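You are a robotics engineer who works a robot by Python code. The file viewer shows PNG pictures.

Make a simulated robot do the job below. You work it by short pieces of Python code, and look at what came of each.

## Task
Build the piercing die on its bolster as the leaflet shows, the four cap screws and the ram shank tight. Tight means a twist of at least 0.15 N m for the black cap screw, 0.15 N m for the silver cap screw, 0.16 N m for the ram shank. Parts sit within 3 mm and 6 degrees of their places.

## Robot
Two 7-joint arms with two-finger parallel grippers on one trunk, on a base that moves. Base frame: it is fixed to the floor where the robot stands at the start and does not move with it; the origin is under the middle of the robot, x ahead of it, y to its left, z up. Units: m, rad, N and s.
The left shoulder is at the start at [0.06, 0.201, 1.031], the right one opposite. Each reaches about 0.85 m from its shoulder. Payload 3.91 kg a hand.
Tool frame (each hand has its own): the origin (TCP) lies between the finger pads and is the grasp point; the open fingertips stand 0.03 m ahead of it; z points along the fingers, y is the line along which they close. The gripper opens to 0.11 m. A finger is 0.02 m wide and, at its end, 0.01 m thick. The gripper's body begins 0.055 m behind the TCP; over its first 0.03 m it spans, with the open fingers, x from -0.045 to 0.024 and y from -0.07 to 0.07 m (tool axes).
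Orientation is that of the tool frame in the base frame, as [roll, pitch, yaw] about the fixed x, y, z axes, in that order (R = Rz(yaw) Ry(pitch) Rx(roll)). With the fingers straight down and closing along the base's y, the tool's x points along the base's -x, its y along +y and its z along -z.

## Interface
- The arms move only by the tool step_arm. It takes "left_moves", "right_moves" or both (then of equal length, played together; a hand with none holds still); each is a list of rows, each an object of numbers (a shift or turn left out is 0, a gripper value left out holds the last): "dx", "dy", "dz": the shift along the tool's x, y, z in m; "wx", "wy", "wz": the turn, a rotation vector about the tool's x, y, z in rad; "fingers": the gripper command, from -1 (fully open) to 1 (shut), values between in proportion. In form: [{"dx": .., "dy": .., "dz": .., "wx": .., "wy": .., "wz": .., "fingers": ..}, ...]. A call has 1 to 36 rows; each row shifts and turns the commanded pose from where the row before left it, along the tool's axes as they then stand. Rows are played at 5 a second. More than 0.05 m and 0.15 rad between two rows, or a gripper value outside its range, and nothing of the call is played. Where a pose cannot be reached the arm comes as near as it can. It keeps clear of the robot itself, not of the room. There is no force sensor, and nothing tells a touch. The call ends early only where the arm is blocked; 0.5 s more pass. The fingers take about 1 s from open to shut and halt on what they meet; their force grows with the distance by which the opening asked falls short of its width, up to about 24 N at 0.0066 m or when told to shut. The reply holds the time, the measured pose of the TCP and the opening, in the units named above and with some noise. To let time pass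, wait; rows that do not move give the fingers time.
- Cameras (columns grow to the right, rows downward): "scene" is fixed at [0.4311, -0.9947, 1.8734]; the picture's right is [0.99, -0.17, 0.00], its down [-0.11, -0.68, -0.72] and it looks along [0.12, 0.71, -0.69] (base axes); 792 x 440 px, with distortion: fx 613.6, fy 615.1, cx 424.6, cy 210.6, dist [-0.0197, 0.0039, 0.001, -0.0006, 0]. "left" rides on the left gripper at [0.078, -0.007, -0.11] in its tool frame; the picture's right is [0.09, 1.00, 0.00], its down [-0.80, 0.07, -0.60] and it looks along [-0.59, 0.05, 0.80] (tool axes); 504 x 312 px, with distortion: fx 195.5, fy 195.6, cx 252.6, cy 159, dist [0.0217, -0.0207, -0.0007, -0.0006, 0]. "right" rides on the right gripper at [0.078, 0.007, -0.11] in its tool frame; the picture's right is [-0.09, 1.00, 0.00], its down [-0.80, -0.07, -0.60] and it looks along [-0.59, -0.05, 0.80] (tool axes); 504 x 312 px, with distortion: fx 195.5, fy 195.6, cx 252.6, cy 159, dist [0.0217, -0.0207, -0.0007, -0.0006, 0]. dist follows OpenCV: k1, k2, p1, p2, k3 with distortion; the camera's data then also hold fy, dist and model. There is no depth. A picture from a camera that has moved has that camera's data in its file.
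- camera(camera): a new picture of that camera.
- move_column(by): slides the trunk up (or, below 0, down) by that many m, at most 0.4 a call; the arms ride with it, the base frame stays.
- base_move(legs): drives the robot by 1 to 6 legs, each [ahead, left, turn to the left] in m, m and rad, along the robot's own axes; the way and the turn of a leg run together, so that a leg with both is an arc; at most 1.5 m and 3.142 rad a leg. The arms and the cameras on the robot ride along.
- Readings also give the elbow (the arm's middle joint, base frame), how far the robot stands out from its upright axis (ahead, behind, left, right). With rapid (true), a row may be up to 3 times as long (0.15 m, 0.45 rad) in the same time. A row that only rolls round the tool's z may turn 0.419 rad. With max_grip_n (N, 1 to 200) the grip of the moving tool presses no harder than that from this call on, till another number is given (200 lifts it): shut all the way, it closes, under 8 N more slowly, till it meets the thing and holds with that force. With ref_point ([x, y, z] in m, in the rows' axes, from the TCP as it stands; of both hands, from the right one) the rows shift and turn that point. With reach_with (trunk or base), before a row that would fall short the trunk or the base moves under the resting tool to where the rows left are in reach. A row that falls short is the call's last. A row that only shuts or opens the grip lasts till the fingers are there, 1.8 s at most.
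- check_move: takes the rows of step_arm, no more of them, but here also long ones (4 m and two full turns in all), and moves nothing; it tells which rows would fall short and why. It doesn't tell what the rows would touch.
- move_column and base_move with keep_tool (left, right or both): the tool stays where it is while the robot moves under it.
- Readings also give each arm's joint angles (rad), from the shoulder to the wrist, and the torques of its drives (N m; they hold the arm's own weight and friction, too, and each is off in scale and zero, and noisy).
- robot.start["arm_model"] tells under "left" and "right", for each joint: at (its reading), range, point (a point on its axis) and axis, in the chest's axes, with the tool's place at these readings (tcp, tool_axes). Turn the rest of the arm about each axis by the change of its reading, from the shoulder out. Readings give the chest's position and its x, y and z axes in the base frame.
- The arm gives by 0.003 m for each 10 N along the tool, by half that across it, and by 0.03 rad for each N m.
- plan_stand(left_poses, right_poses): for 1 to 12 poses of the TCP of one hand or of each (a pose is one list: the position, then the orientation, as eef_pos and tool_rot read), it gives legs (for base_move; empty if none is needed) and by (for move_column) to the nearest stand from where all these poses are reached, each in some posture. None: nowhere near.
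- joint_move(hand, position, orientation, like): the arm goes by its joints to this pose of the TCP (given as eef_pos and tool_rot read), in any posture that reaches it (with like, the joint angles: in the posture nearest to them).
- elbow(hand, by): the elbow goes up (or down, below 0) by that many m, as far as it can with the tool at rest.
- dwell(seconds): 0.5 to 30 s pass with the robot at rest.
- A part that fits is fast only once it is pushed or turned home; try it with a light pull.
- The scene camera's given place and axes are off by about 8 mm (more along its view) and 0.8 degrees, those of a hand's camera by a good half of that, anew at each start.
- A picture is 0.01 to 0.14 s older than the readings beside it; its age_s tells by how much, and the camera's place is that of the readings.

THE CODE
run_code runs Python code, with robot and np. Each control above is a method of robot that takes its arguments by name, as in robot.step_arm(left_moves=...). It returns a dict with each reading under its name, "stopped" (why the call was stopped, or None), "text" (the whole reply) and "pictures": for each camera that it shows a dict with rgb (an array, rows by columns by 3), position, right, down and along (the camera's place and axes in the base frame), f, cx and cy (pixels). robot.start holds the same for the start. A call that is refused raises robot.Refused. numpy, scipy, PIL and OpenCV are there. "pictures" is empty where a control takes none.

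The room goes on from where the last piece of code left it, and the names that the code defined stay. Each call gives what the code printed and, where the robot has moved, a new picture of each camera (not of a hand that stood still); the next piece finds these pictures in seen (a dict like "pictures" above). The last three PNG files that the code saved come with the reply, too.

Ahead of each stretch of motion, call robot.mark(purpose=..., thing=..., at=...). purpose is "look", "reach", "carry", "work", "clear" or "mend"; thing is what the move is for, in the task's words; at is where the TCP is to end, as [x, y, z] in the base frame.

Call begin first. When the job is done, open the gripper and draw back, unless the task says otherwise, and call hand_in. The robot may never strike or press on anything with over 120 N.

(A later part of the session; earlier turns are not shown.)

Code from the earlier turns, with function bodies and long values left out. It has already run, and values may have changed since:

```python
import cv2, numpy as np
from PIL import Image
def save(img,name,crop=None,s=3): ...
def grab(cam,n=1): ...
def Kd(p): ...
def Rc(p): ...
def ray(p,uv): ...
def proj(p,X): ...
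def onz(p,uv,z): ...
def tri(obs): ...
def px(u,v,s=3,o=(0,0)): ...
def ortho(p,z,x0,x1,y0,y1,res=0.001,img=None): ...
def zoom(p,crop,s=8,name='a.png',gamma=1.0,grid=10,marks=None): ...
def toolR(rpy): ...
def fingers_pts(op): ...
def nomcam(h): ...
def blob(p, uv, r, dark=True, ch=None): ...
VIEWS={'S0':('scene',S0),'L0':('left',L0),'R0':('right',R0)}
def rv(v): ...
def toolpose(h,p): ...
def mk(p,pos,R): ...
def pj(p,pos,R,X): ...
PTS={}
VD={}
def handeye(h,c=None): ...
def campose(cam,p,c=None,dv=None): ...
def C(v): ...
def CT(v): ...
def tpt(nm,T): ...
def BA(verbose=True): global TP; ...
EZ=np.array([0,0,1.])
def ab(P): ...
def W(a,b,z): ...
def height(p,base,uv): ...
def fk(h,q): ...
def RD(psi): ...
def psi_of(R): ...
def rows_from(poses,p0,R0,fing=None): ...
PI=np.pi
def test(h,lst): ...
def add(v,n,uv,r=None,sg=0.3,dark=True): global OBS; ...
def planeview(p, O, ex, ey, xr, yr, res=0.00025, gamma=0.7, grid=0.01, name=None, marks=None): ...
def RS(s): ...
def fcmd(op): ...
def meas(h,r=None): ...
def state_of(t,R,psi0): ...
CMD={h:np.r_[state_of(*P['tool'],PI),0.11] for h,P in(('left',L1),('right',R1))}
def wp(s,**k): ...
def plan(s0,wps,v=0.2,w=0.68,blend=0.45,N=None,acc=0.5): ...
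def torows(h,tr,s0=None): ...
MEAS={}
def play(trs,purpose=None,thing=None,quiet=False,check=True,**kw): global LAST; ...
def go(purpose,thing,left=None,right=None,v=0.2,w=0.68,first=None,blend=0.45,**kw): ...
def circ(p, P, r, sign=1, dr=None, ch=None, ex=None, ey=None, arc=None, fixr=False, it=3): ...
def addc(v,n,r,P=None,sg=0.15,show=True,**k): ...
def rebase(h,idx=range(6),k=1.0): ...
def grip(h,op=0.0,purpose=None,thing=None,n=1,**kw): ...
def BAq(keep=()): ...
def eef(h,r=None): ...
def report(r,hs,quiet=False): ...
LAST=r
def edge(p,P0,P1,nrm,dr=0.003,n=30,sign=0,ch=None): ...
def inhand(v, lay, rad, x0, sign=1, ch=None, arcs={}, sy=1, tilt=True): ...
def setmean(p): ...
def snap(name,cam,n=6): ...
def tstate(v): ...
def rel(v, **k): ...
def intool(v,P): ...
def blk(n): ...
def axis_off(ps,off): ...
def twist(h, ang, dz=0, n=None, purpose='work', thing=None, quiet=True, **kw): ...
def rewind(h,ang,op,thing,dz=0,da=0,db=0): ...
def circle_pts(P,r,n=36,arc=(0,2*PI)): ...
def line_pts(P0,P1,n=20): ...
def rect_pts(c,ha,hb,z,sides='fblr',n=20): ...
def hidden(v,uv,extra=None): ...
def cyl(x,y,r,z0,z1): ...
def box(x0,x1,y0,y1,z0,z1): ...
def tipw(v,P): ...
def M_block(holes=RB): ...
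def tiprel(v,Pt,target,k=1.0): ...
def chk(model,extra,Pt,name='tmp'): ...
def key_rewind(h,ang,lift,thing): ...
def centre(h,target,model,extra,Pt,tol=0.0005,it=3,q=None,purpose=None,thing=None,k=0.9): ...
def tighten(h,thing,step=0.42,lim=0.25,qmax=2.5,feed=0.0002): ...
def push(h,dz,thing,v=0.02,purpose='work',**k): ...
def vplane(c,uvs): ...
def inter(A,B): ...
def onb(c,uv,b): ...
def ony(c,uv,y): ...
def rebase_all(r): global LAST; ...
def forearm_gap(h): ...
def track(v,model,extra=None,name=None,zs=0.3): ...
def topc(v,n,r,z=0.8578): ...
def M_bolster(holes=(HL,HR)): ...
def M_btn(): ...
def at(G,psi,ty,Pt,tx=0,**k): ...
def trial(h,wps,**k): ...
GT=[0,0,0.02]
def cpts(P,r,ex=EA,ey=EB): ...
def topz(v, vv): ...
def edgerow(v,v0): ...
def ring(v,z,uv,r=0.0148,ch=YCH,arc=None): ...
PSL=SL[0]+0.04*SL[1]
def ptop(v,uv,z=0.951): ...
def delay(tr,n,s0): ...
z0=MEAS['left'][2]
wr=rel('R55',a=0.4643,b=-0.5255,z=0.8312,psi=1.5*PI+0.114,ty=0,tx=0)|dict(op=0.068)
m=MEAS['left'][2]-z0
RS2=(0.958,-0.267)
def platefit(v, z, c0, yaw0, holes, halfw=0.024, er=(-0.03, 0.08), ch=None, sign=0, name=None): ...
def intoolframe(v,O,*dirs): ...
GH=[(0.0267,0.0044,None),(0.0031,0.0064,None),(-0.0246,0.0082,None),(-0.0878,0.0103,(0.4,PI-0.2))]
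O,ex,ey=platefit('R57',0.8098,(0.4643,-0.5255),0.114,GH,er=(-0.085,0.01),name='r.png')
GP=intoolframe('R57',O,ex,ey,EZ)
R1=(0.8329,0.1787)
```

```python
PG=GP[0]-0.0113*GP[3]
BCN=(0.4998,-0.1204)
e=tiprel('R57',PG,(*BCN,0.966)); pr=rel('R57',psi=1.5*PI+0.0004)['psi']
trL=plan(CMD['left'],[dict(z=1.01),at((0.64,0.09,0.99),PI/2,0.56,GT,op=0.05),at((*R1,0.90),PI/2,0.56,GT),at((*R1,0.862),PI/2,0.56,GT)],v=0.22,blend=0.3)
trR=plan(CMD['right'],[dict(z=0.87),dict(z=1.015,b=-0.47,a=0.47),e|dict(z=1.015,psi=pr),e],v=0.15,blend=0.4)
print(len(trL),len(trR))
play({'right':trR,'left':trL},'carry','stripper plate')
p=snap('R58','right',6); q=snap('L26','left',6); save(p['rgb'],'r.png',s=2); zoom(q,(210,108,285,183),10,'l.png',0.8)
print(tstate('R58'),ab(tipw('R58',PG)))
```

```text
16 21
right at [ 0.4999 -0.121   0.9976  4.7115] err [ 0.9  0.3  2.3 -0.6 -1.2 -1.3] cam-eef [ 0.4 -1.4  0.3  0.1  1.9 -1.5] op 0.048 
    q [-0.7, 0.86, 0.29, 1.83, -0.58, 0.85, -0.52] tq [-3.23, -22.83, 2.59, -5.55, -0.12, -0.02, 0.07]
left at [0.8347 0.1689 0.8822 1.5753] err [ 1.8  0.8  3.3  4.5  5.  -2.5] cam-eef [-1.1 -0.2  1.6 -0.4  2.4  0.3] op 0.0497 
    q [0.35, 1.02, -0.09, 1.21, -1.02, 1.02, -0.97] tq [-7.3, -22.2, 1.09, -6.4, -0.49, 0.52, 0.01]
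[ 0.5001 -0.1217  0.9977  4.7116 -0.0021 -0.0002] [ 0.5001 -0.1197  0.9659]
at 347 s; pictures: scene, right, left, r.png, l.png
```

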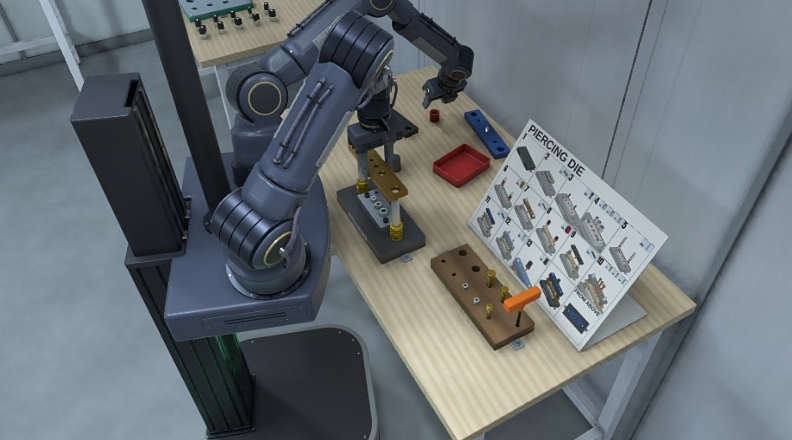

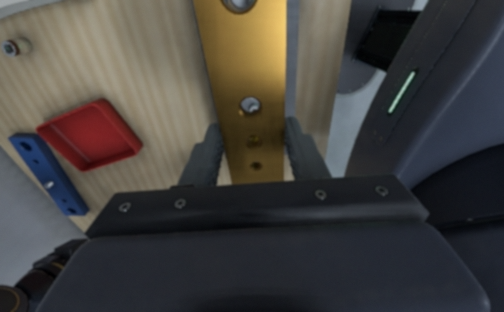

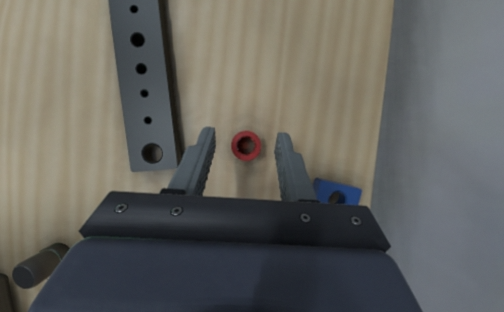

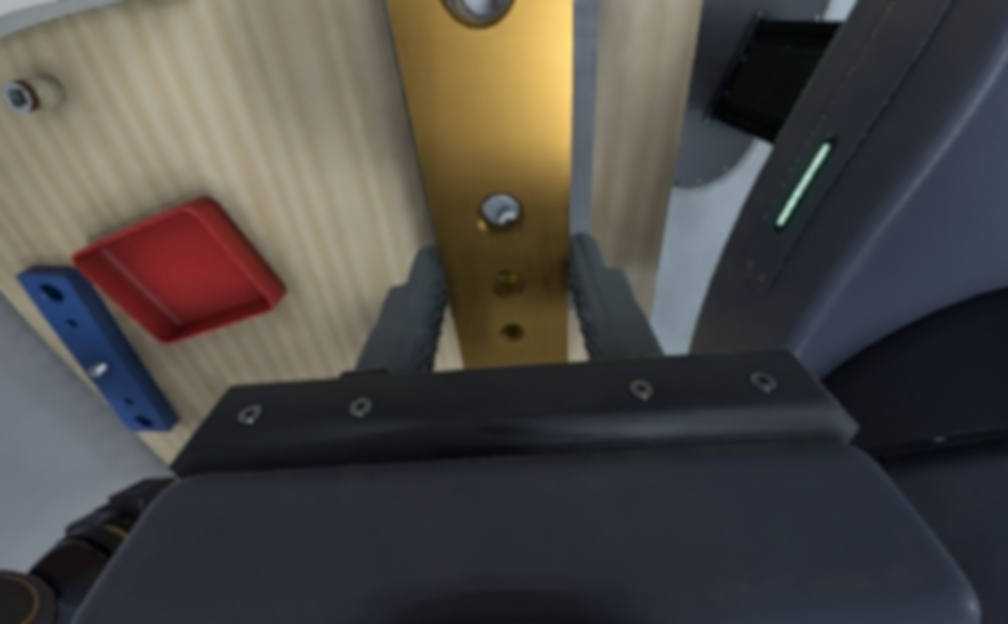

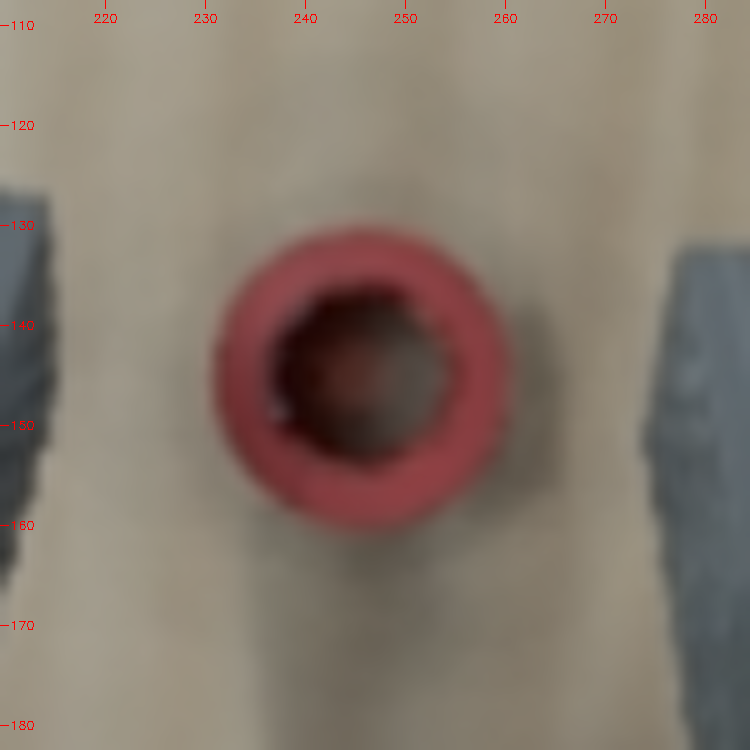

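```python
c=C('R58'); Ot=tipw('R58',GP[0])
O,ex,ey=platefit('R58',Ot[2],ab(Ot)[:2],0.0,[GH[2],GH[3]],er=(-0.085,0.0))
Qp=W(0.5002,-0.2087,0.951)
zoom(c,(215,0,265,25),24,'r.png',0.8,marks=[proj(c,cpts(Qp,0.0065)),proj(c,cpts(Qp-0.002*EZ,0.009)),proj(c,cpts(O-0.0878*ey,0.0103))])
p=snap('S14','scene',6); zoom(p,(335,120,435,250),8,'s.png',0.8)
```

```text
hole -0.0246 d -0.34 -1.51 r 5.42 e 0.56
  hole -0.0878 d 0.24 1.5 r 10.30 e 0.18
  edges [[-0.22, -0.52], [0.01, 0.77]]
R58 plate [ 0.5006 -0.1211] yaw -0.0079
at 347 s; pictures: r.png, s.png
```

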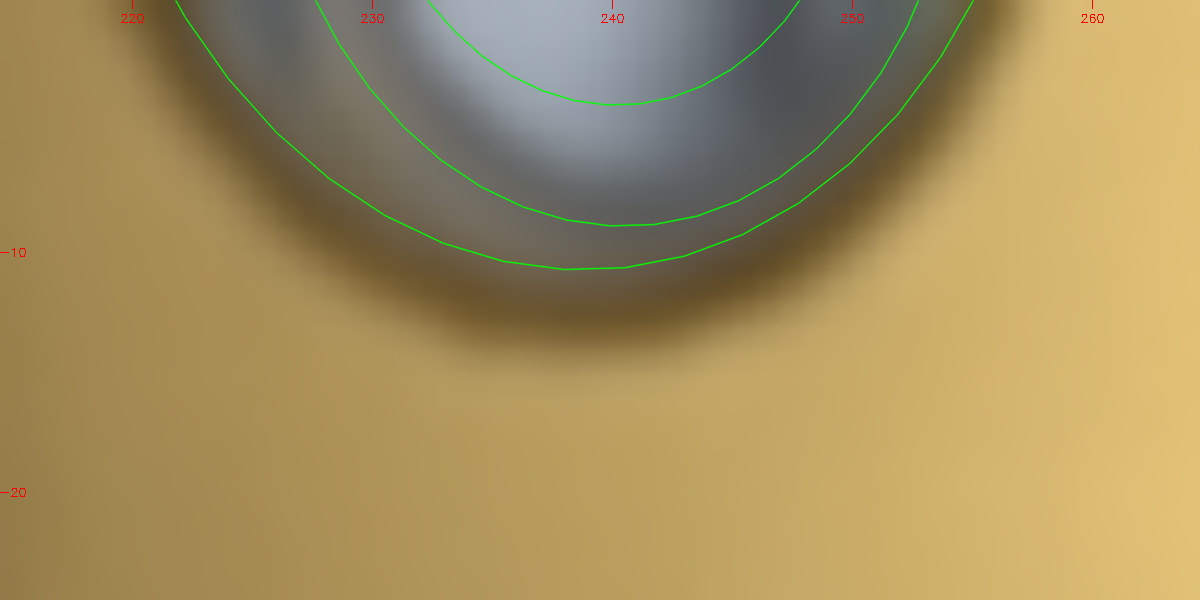

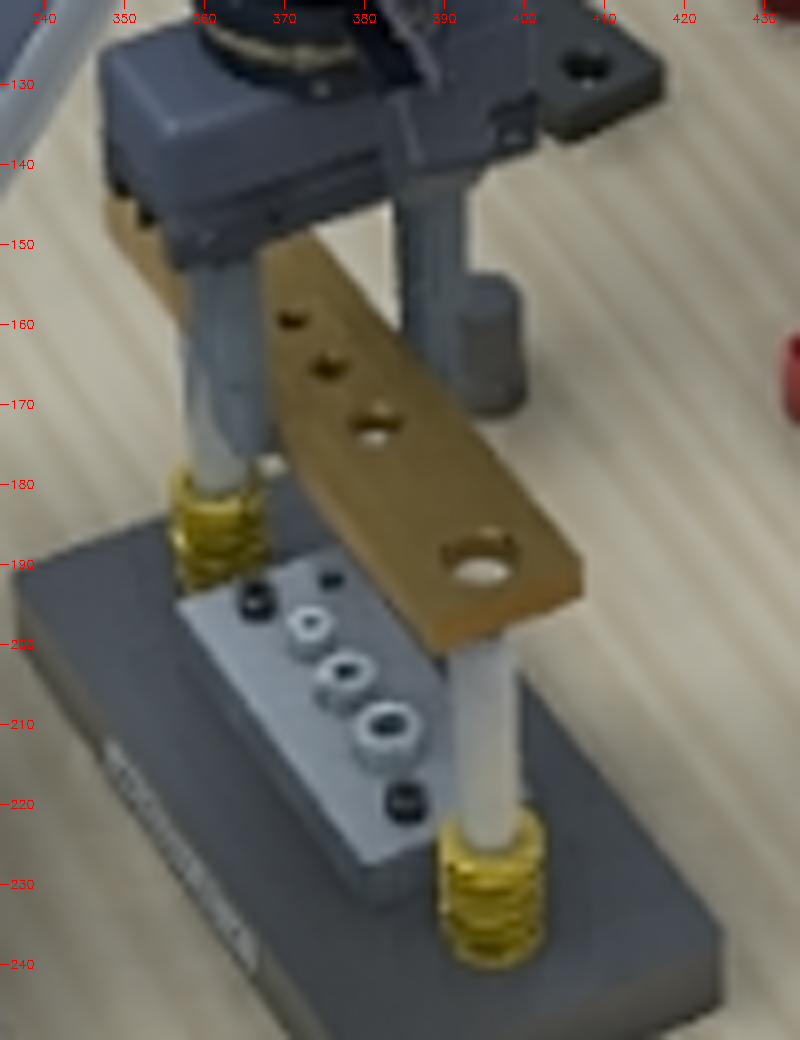

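```python
RCH=[1,-0.7,-0.3]
c=C('L26'); Q=onz(c,np.array([245.6,145.3]),0.8275); Qo,ro,e=circ(c,Q,0.0148,-1,ch=RCH); r1=ab(Qo); print(r1,ro,e)
wl=rel('L26',**at((r1[0],r1[1],0.8275-0.0095),PI/2,0.56,GT))|dict(op=0.044)
z0=MEAS['right'][2]; t0=LAST['right_joint torques']
go('carry','stripper plate',right=[dict(da=0.0002,db=0.0005,dz=-0.008),dict(dz=-0.019)],v=0.04,quiet=True)
m=MEAS['right'][2]-z0; print(m,t0,LAST['right_joint torques'])
p=snap('R59','right',4); zoom(p,(190,0,310,190),5,'r.png',0.8)
```

```text
[0.8348 0.1797 0.8275] 0.014788506534162566 0.00012020273930047064
-0.029100000000000015 [-3.23, -22.83, 2.59, -5.55, -0.12, -0.02, 0.07] [-3.12, -23.6, 2.5, -5.02, -0.09, 0.11, 0.07]
at 348 s; pictures: scene, right, r.png
```

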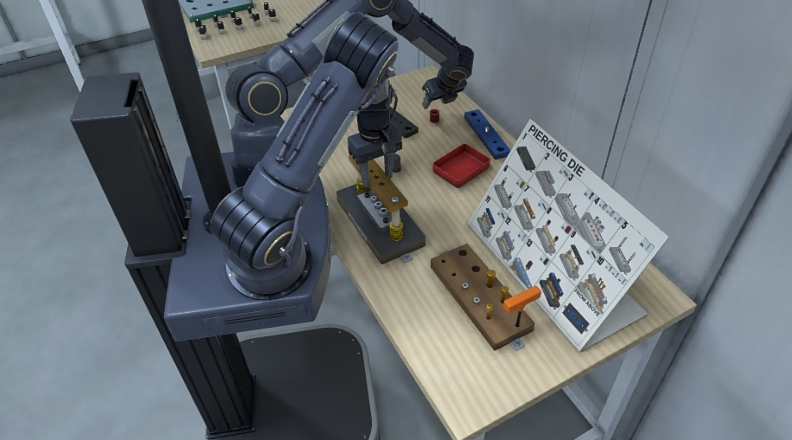

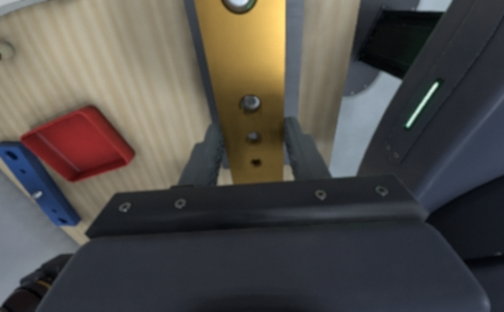

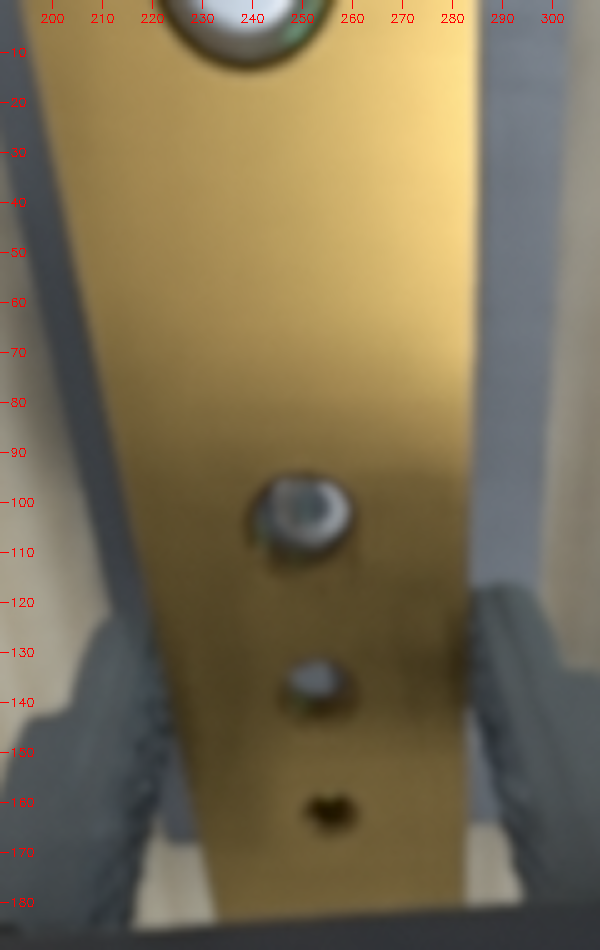

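```python
Image.fromarray(np.hstack([zoom(VIEWS[v][1],(190,0,310,190),4,None,0.7) for v in('R57','R58','R59')])).save('r.png')
p=snap('S15','scene',6); Image.fromarray(np.hstack([zoom(VIEWS[v][1],(335,130,425,250),8,None,0.7) for v in('S14','S15')])).save('s.png')
print(LAST['right_opening'])
```

```text
0.048
at 348 s; pictures: r.png, s.png
```

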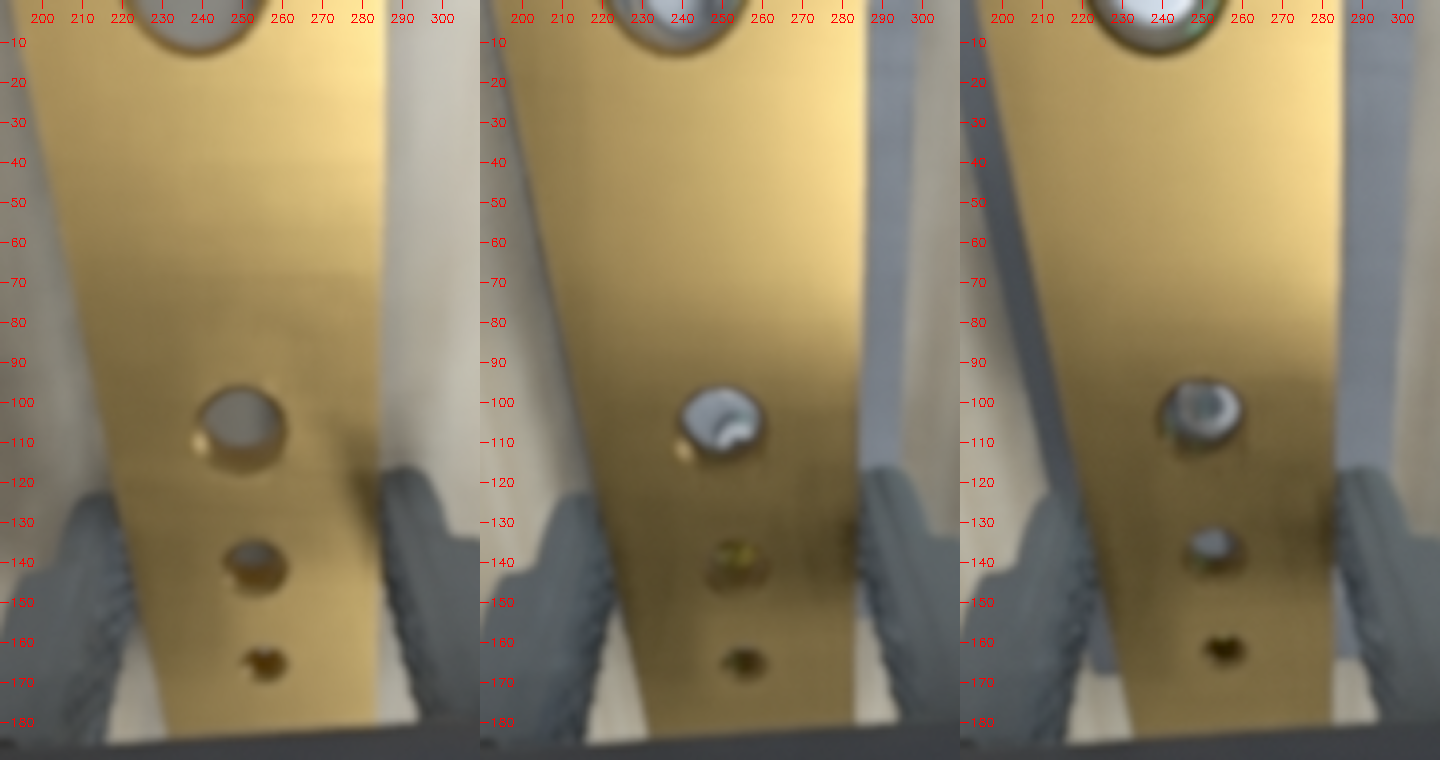

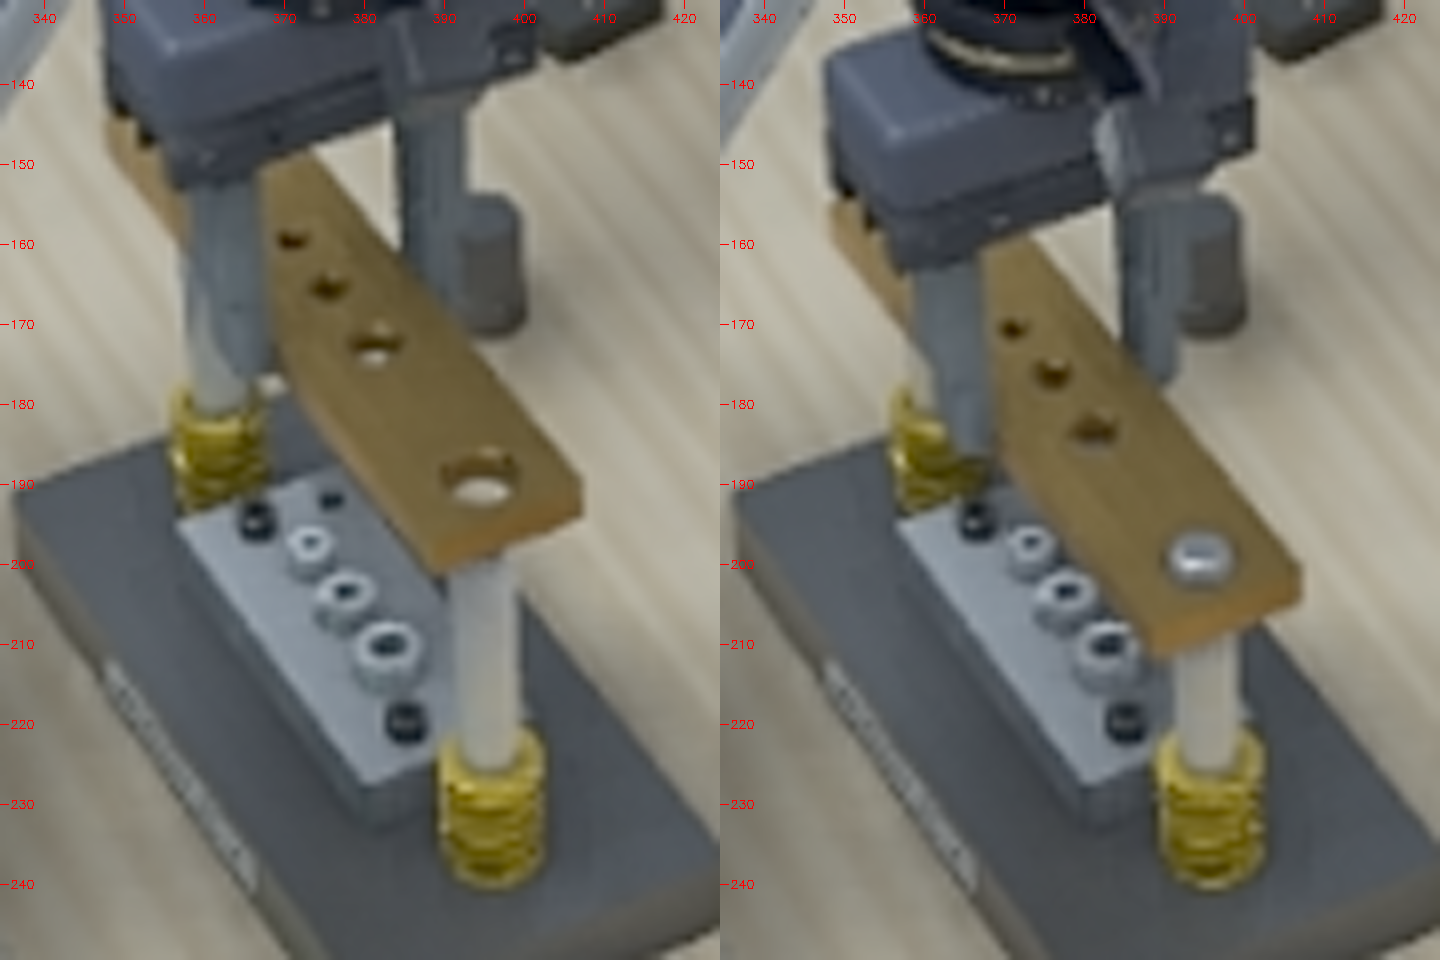

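```python
z0=MEAS['right'][2]
go('carry','stripper plate',first='right',right=[dict(dz=-0.067)],left=[wl],v=0.06)
print(MEAS['right'][2]-z0)
p=snap('R60','right',4); q=snap('L27','left',6)
Image.fromarray(np.hstack([zoom(VIEWS[v][1],(190,0,310,190),4,None,0.7) for v in('R59','R60','L27')])).save('r.png')
p=snap('S16','scene',6); zoom(p,(335,140,425,260),8,'s.png',0.7)
```

```text
right at [ 0.4987 -0.1218  0.9043  4.7145] err [-0.5 -1.   3.   2.4 -5.2 -3.5] cam-eef [-0.8 -0.2  0.7 -0.3  3.   0.4] op 0.048 
    q [-0.73, 1.07, 0.17, 1.85, -0.7, 0.62, -0.43] tq [-2.5, -23.78, 1.29, -2.99, -0.29, 0.04, 0.08]
left at [0.8345 0.1681 0.8321 1.5623] err [ 0.9 -0.3  1.2 -4.2 -1.8  2.1] cam-eef [ 0.6 -1.1  1.2  0.8  4.3  3.3] op 0.0448 
    q [0.38, 1.14, -0.1, 1.14, -1.02, 0.97, -0.96] tq [-6.76, -21.6, 1.14, -7.0, -0.37, 0.63, -0.11]
-0.06420000000000003
at 350 s; pictures: scene, right, left, r.png, s.png
```

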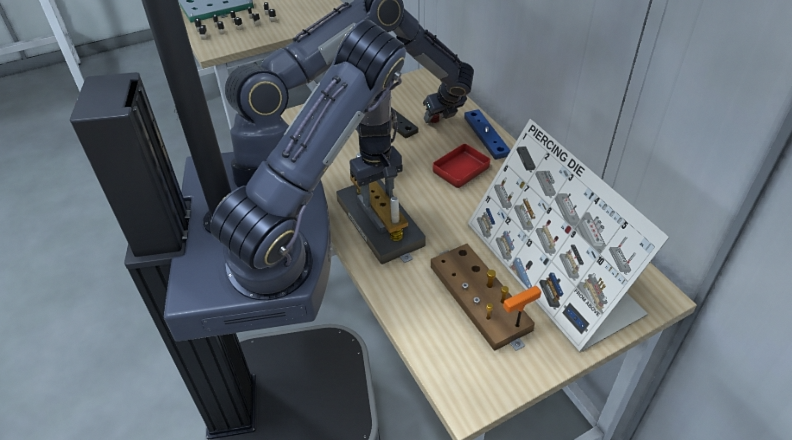

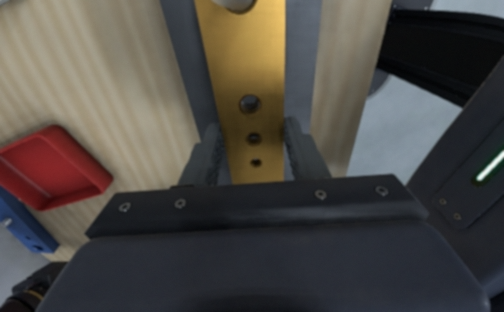

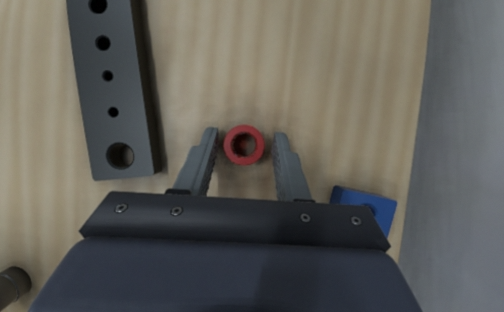

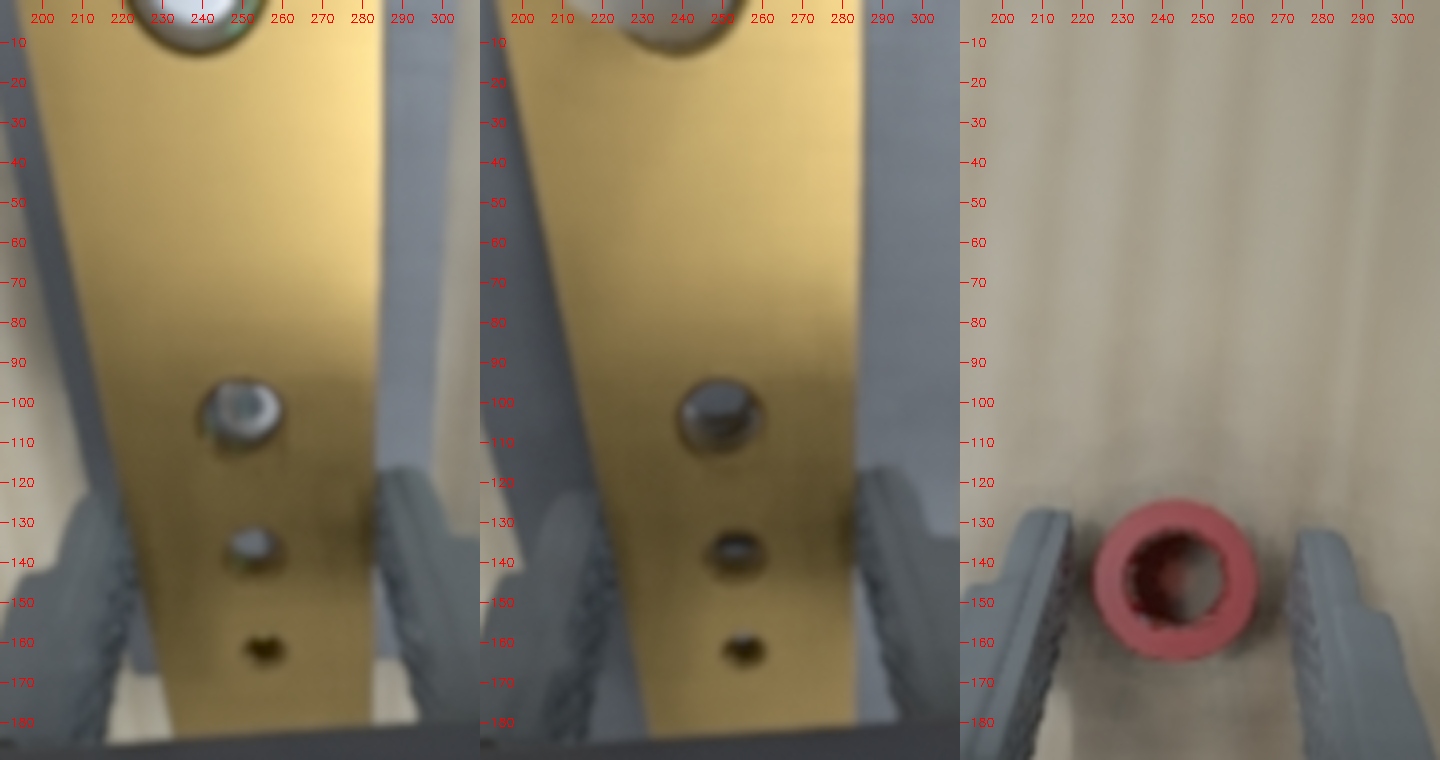

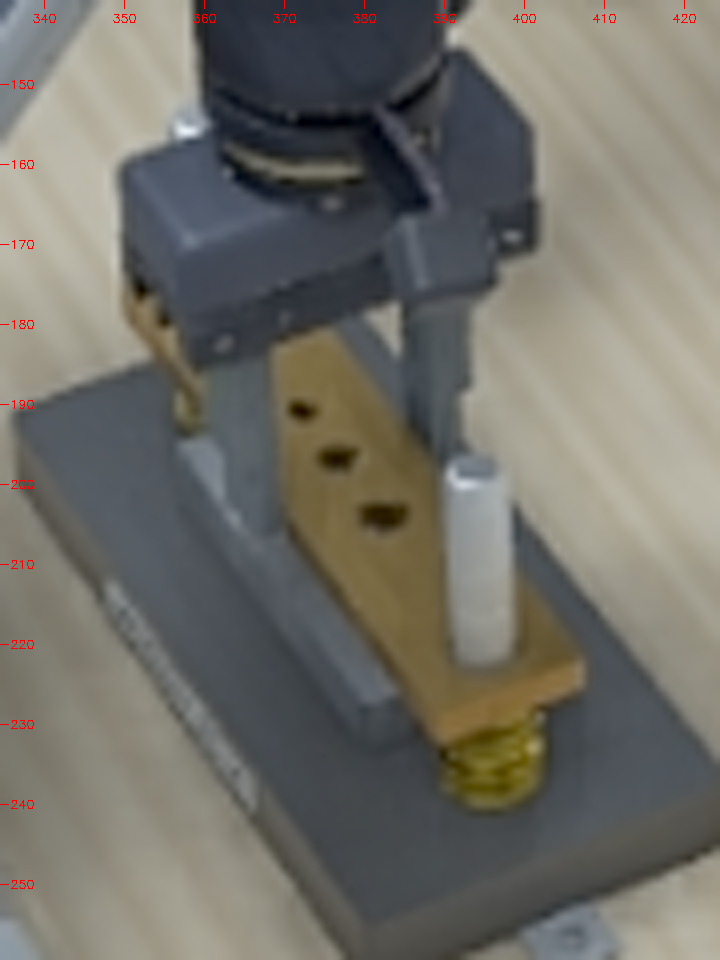

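```python
push('right',-0.004,'stripper plate',v=0.02)
grip('left',0.0,'reach','red spring')
q=snap('L28','left',6); SL=ring('L28',0.8275,(244.5,145),ch=RCH); PSL=SL[0]+0.029*SL[1]
```

```text
moved 0.0 of -4.0 pos [ 0.4991 -0.1219  0.9043] err [-0.2 -1.   7.   2.4 -5.2 -3.5] op 0.0478 tq [-2.29, -17.21, -0.04, -3.05, -0.54, -0.42, 0.1]
left at [0.8354 0.1667 0.8329 1.5623] err [ 1.8 -1.7  2.  -4.2  4.2  3.1] cam-eef [ 0.1 -0.2  0.6  0.6  1.2 -1.5] op 0.0289 
    q [0.38, 1.14, -0.1, 1.13, -1.02, 0.97, -0.96] tq [-6.37, -22.09, 0.72, -6.27, -0.5, 0.46, -0.05]
L28 [0.8353 0.1784 0.8275] r 14.98 e 0.16 tool [ 7.  -0.2 11.1] down [-0.53    0.0041  0.848 ]
at 352 s; pictures: scene, left
```

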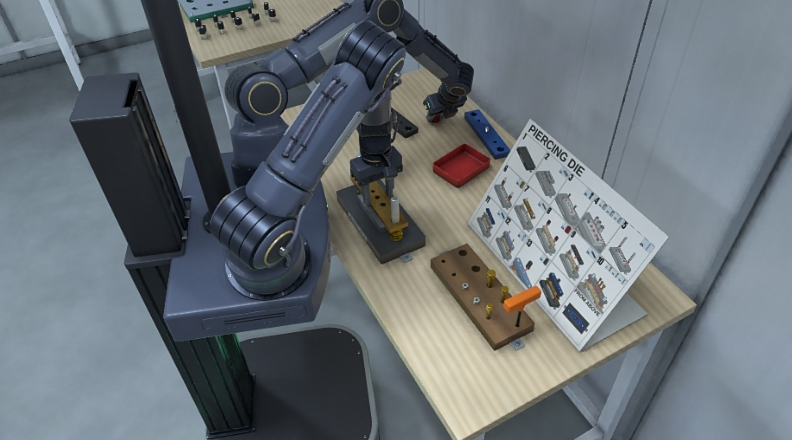

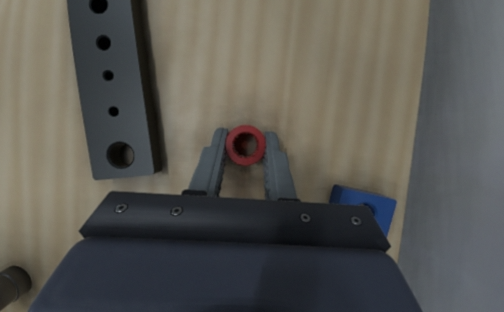

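```python
robot.mark(purpose='clear',thing='stripper plate',at=W(0.5,-0.12,1.0).round(3).tolist())
play({'right':np.array([wp(CMD['right'],dz=0.004,op=0.062),wp(CMD['right'],dz=0.006,op=0.066),wp(CMD['right'],dz=0.007,op=0.066)])},quiet=True)
pL=ab(PTS['pL'])
trR=plan(CMD['right'],[dict(z=1.015),dict(a=0.57,b=-0.36,z=1.01,op=0.04),dict(a=pL[0],b=pL[1]+0.002,z=0.925,op=0.034,psi=1.5*PI,ty=0,tx=0)],v=0.22,blend=0.25)
g=at((0.4994,-0.0322,0.9575),PI/2,0.56,PSL)
trL=plan(CMD['left'],[dict(z=0.93),dict(a=0.62,b=0.05,z=g['z']+0.03),g|dict(z=g['z']+0.022),g],v=0.2)
print(len(trR),len(trL))
play({'left':delay(trL,2,CMD['left']),'right':trR},'carry','red spring')
p=snap('L29','left',8); print(ab(tipw('L29',PSL))); q=snap('R61','right',8)
zoom(p,(210,108,285,183),12,'l.png',0.8); save(q['rgb'],'r.png',s=3)
```

```text
14 16
left at [ 0.5014 -0.0448  0.9931  1.5673] err [ 1.9 -0.7  0.9 -3.5 -0.   0.6] cam-eef [-0.8 -1.6  1.3  2.7  3.2 -1.4] op 0.029 
    q [-0.33, 0.6, 0.14, 2.26, -0.81, 1.14, -0.05] tq [-3.98, -10.74, 1.84, -3.68, -0.04, 0.95, -0.03]
right at [ 0.6093 -0.4336  0.9249  4.7155] err [-1.1 -0.1 -0.1  3.1 -1.  -1.6] cam-eef [ 0.5 -1.5  1.3 -2.5  2.2 -0.2] op 0.0352 
    q [0.01, 0.88, 0.16, 1.62, -0.68, 0.81, -1.29] tq [-4.29, -22.09, 1.99, -3.36, -0.07, 0.04, 0.12]
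[ 0.5009 -0.0337  0.9591]
at 358 s; pictures: scene, right, left, l.png, r.png
```

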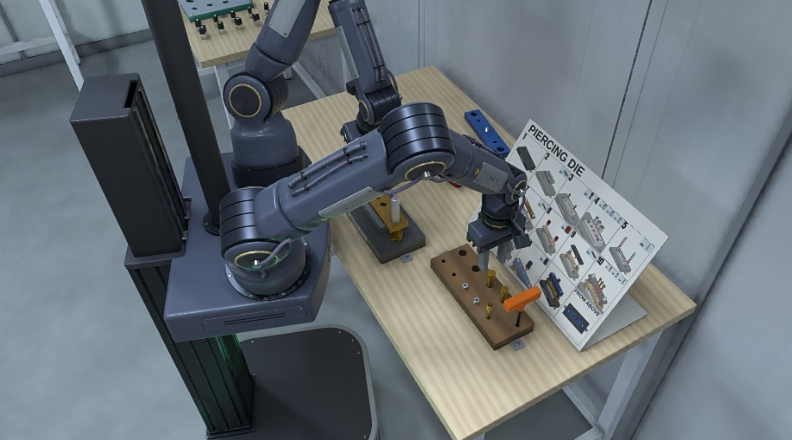

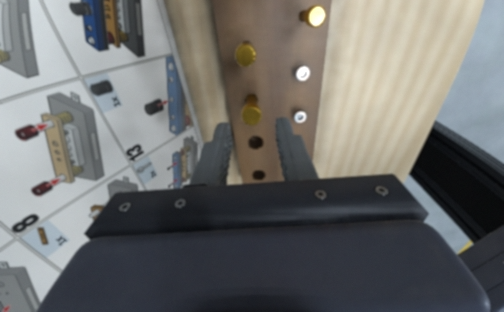

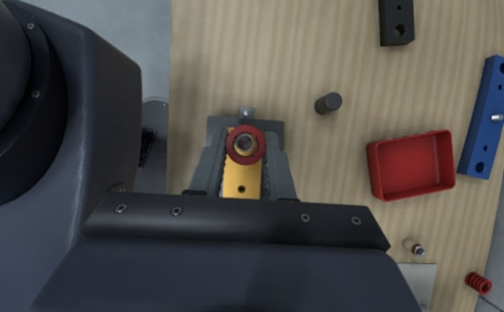

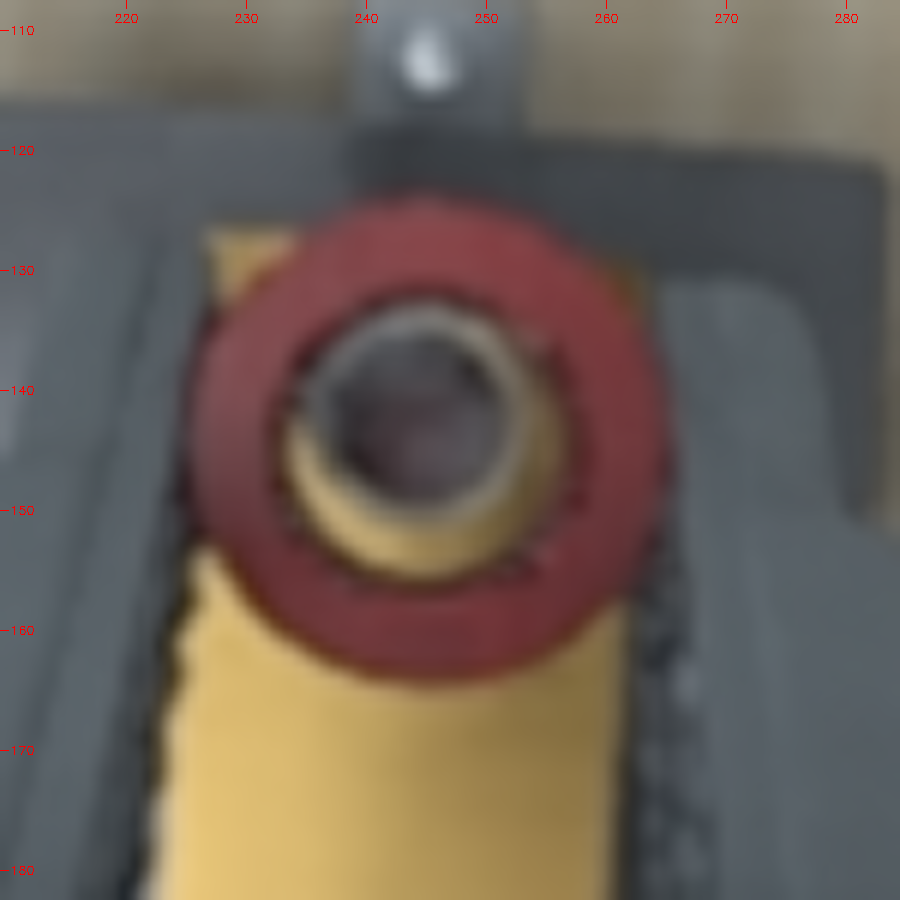

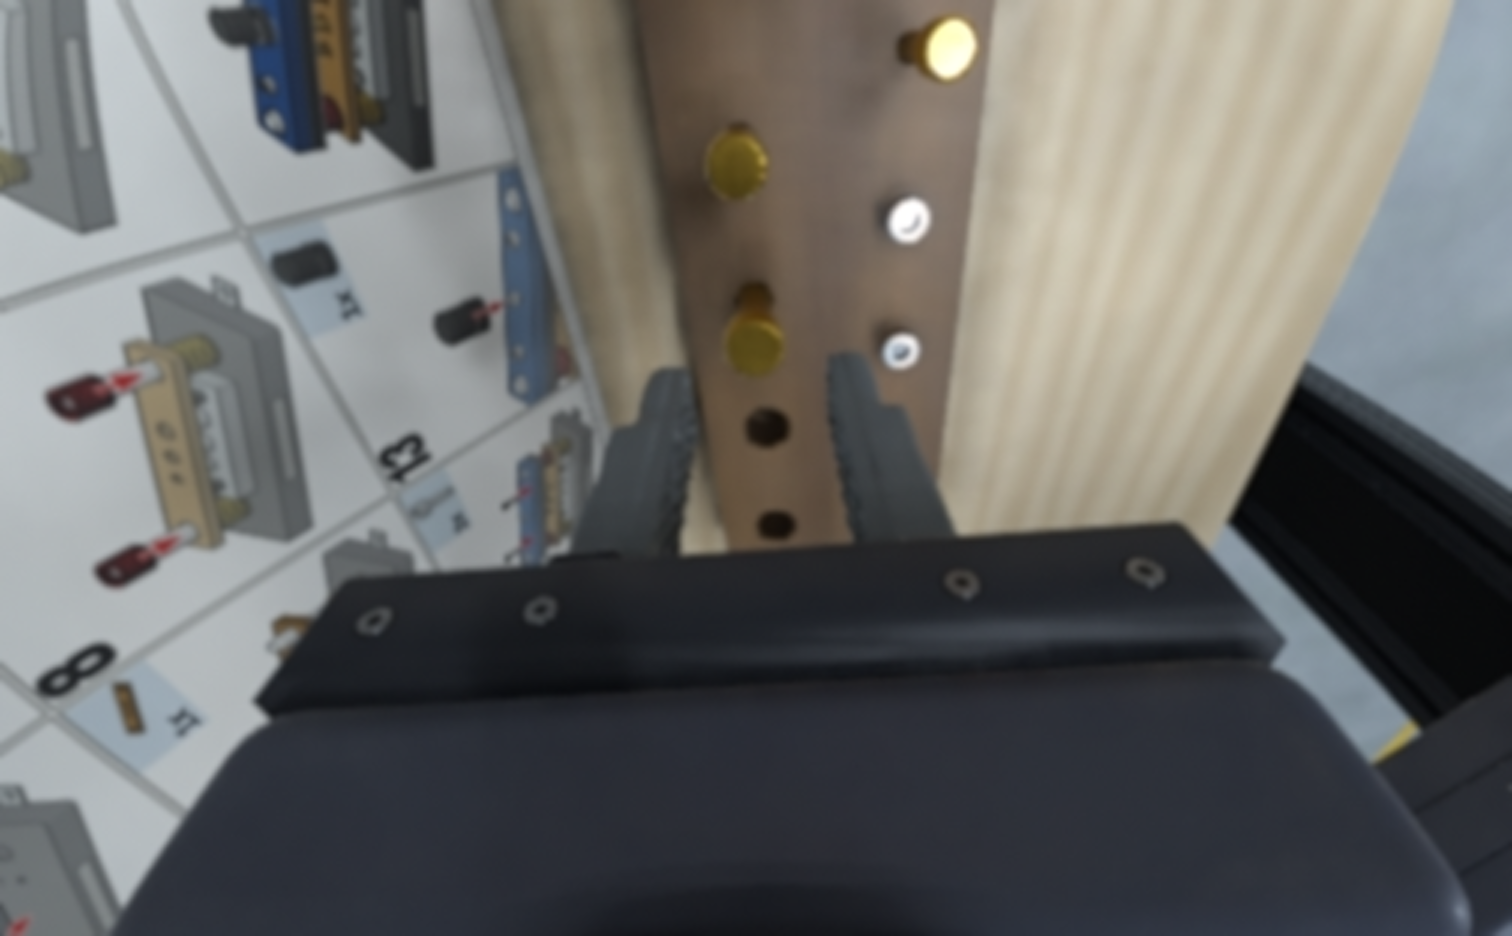

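```python
def springdown(v,uv,Ps,zseat,thing='red spring',h='left'):
    c=C(v); Q=onz(c,np.array(uv,float),0.951); ft=ab(tipw(v,Ps)); o=ab(Q)-ft; print('top',ab(Q),'off',o*1e3)
    z0=MEAS[h][2]
    go('carry',thing,**{h:[dict(da=0.85*o[0],db=0.85*o[1],dz=-0.004),dict(dz=-0.017)]},v=0.04,quiet=True)
    m=MEAS[h][2]-z0; print(m,LAST[h+'_joint torques'])
    if m<-0.018: push(h,-(ft[2]+m-zseat)-0.0015,thing,v=0.08,purpose='carry')
springdown('L29',(244.5,142.6),PSL,0.8805)
p=snap('L30','left',4); print(ab(tipw('L30',PSL)))
```

```text
top [ 0.5002 -0.0322  0.951 ] off [-0.7581  1.4926 -8.0838]
-0.022199999999999998 [-3.6, -11.14, 1.52, -2.86, -0.03, 0.88, 0.0]
moved -56.6 of -57.9 pos [ 0.4982 -0.0439  0.9143] err [-0.7 -1.2  1.  -1.5  2.  -0.4] op 0.029 tq [-4.11, -11.5, 1.51, -1.37, 0.13, 0.3, 0.06]
[ 0.4983 -0.0315  0.88  ]
at 361 s; pictures: scene, left
```

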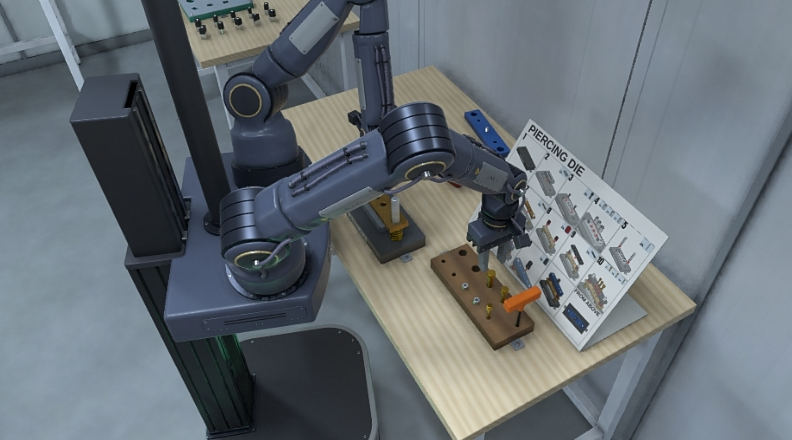

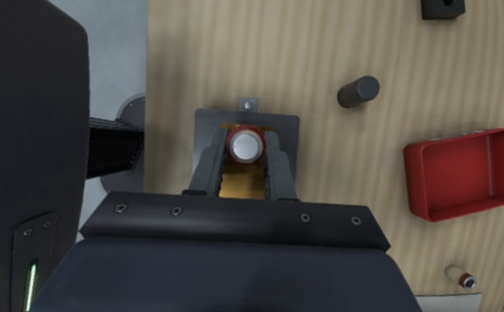

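```python
from scipy.spatial import cKDTree
def grid3(xs,ys,zs): return np.array([[x,y,z] for x in xs for y in ys for z in zs])
def handpts(op,h='left'):
    f=grid3([-.01,.01],[-op/2-.012,-op/2,op/2,op/2+.012],np.linspace(-.055,.03,6))
    b=grid3(np.linspace(-.045,.026,4),np.linspace(-.066,.066,7),np.linspace(-.13,-.055,5))
    cx=0.086 if h=='left' else 0.076
    cm=grid3(np.linspace(.03,cx+.022,4),[-.022,0,.022],np.linspace(-.15,-.098,3))
    w=np.array([[.05*np.cos(t),.05*np.sin(t),z] for t in np.linspace(0,2*PI,12,endpoint=False) for z in np.linspace(-.3,-.13,8)])
    return np.vstack([f,b,cm,w])
tt=np.linspace(0,1,60)
LEAF=np.array([[0.686+0.149*t,b,0.7985+0.2655*t] for t in tt for b in np.linspace(-0.655,-0.233,85)]+[[0.686+0.149*t+s*(0.876-0.686-0.149*t),b,0.7985+0.2655*t*(1-s)] for t in tt for s in np.linspace(0,1,30) for b in(-0.32,-0.57)])
LT=cKDTree(LEAF)
PILT=cKDTree(np.array([[0.4998,b,z] for b in(-0.0326,-0.2082) for z in np.linspace(0.83,0.952,30)]))
def clear(h,tr):
    o=[]
    for s in tr:
        P=ab(W(*s[:3])+handpts(s[6],h)@RS(s).T)
        o.append([LT.query(P)[0].min(),1.022-P[:,0].max(),P[:,2].min()-0.7985,PILT.query(P)[0].min()-0.009])
    o=np.array(o); print('min gaps mm leaflet,wall,table,pillars',(o.min(0)*1e3).round(0),'at rows',o.argmin(0),'of',len(tr)); return o
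print(ab(onz(C('L29'),np.array([484.5,287.]),0.8275)),ab(onz(C('L24'),np.array([481.,286.]),0.8275)))
s0=wp(CMD['left'],op=0.046)
for ps,ty in((-1.1,0.7),(-1.0,0.7),(-1.2,0.75)):
    w=[dict(z=1.005),at((0.66,0.02,0.985),0.4,ty,GT),at((0.88,-0.10,0.94),ps,ty,GT),at((*RS2,0.875),ps,ty,GT),at((*RS2,0.8175),ps,ty,GT)]
    tr=plan(s0,w,v=0.2,blend=0.35); o=clear('left',tr); print(ps,ty,o[-1].round(3),trial('left',w)[:100])
# wall check from the picture: table's far edge and the wall foot
c=C('L27'); print([ab(onz(c,np.array(u,float),0.7985)).round(3) for u in((432,0),(421,130),(404,235))])
```

```text
[ 0.9586 -0.2656  0.8275] [ 0.9594 -0.2637  0.8275]
min gaps mm leaflet,wall,table,pillars [50. 18.  5. 13.] at rows [27 28 30  3] of 31
-1.1 0.7 [0.054 0.018 0.005 0.326] every row is in reach
min gaps mm leaflet,wall,table,pillars [44. 24.  5. 13.] at rows [26 27 29  3] of 30
-1.0 0.7 [0.048 0.024 0.005 0.313] every row is in reach
min gaps mm leaflet,wall,table,pillars [60. 14.  5. 13.] at rows [27 28 30  3] of 31
-1.2 0.75 [0.063 0.014 0.005 0.335] every row is in reach
[array([0.989, 0.315, 0.798]), array([0.993, 0.203, 0.798]), array([0.991, 0.103, 0.798])]
at 361 s; pictures: scene
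```

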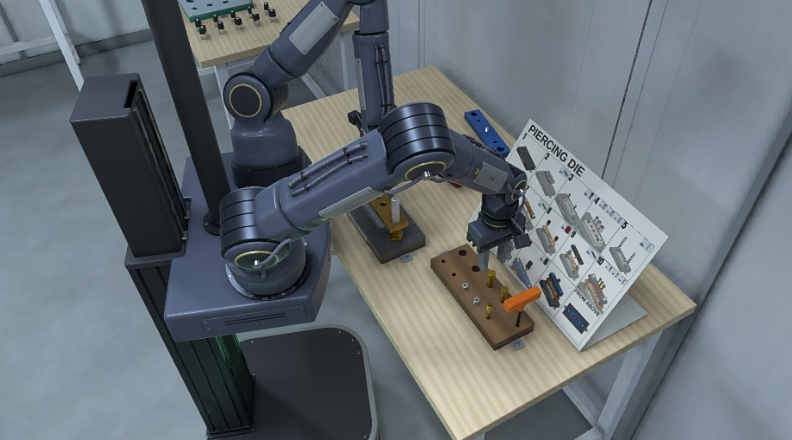

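```python
grip('left',0.046,'clear','red spring',quiet=True)
ps,ty=-0.97,0.7
w=[dict(z=1.005),at((0.66,0.02,0.985),0.4,ty,GT),at((0.87,-0.10,0.94),ps,ty,GT),at((0.944,-0.245,0.875),ps,ty,GT)]
tr=plan(CMD['left'],w,v=0.2,blend=0.35); clear('left',tr)
r=play({'left':tr},'reach','red spring'); print(ab(np.array(r['left_elbow'])) if 'left_elbow' in r else [k for k in r if 'elbow' in k])
p=snap('L31','left',6); save(p['rgb'],'l.png',s=3)
```

```text
min gaps mm leaflet,wall,table,pillars [39. 40. 62. 13.] at rows [26 27 27  3] of 28
left at [ 0.9356 -0.2365  0.8921 -0.9757] err [-1.1 -2.2  1.8 -5.7 -2.   3.4] cam-eef [ 0.6 -1.2 -0.3  4.7  5.5 -2.7] op 0.0456 
    q [0.0, 1.3, -0.22, 0.87, -2.46, -0.51, -1.27] tq [-8.05, -23.48, 1.62, -8.9, 0.51, 0.46, -0.08]
[ 0.6193 -0.0313  1.2284]
at 368 s; pictures: scene, left, l.png
```

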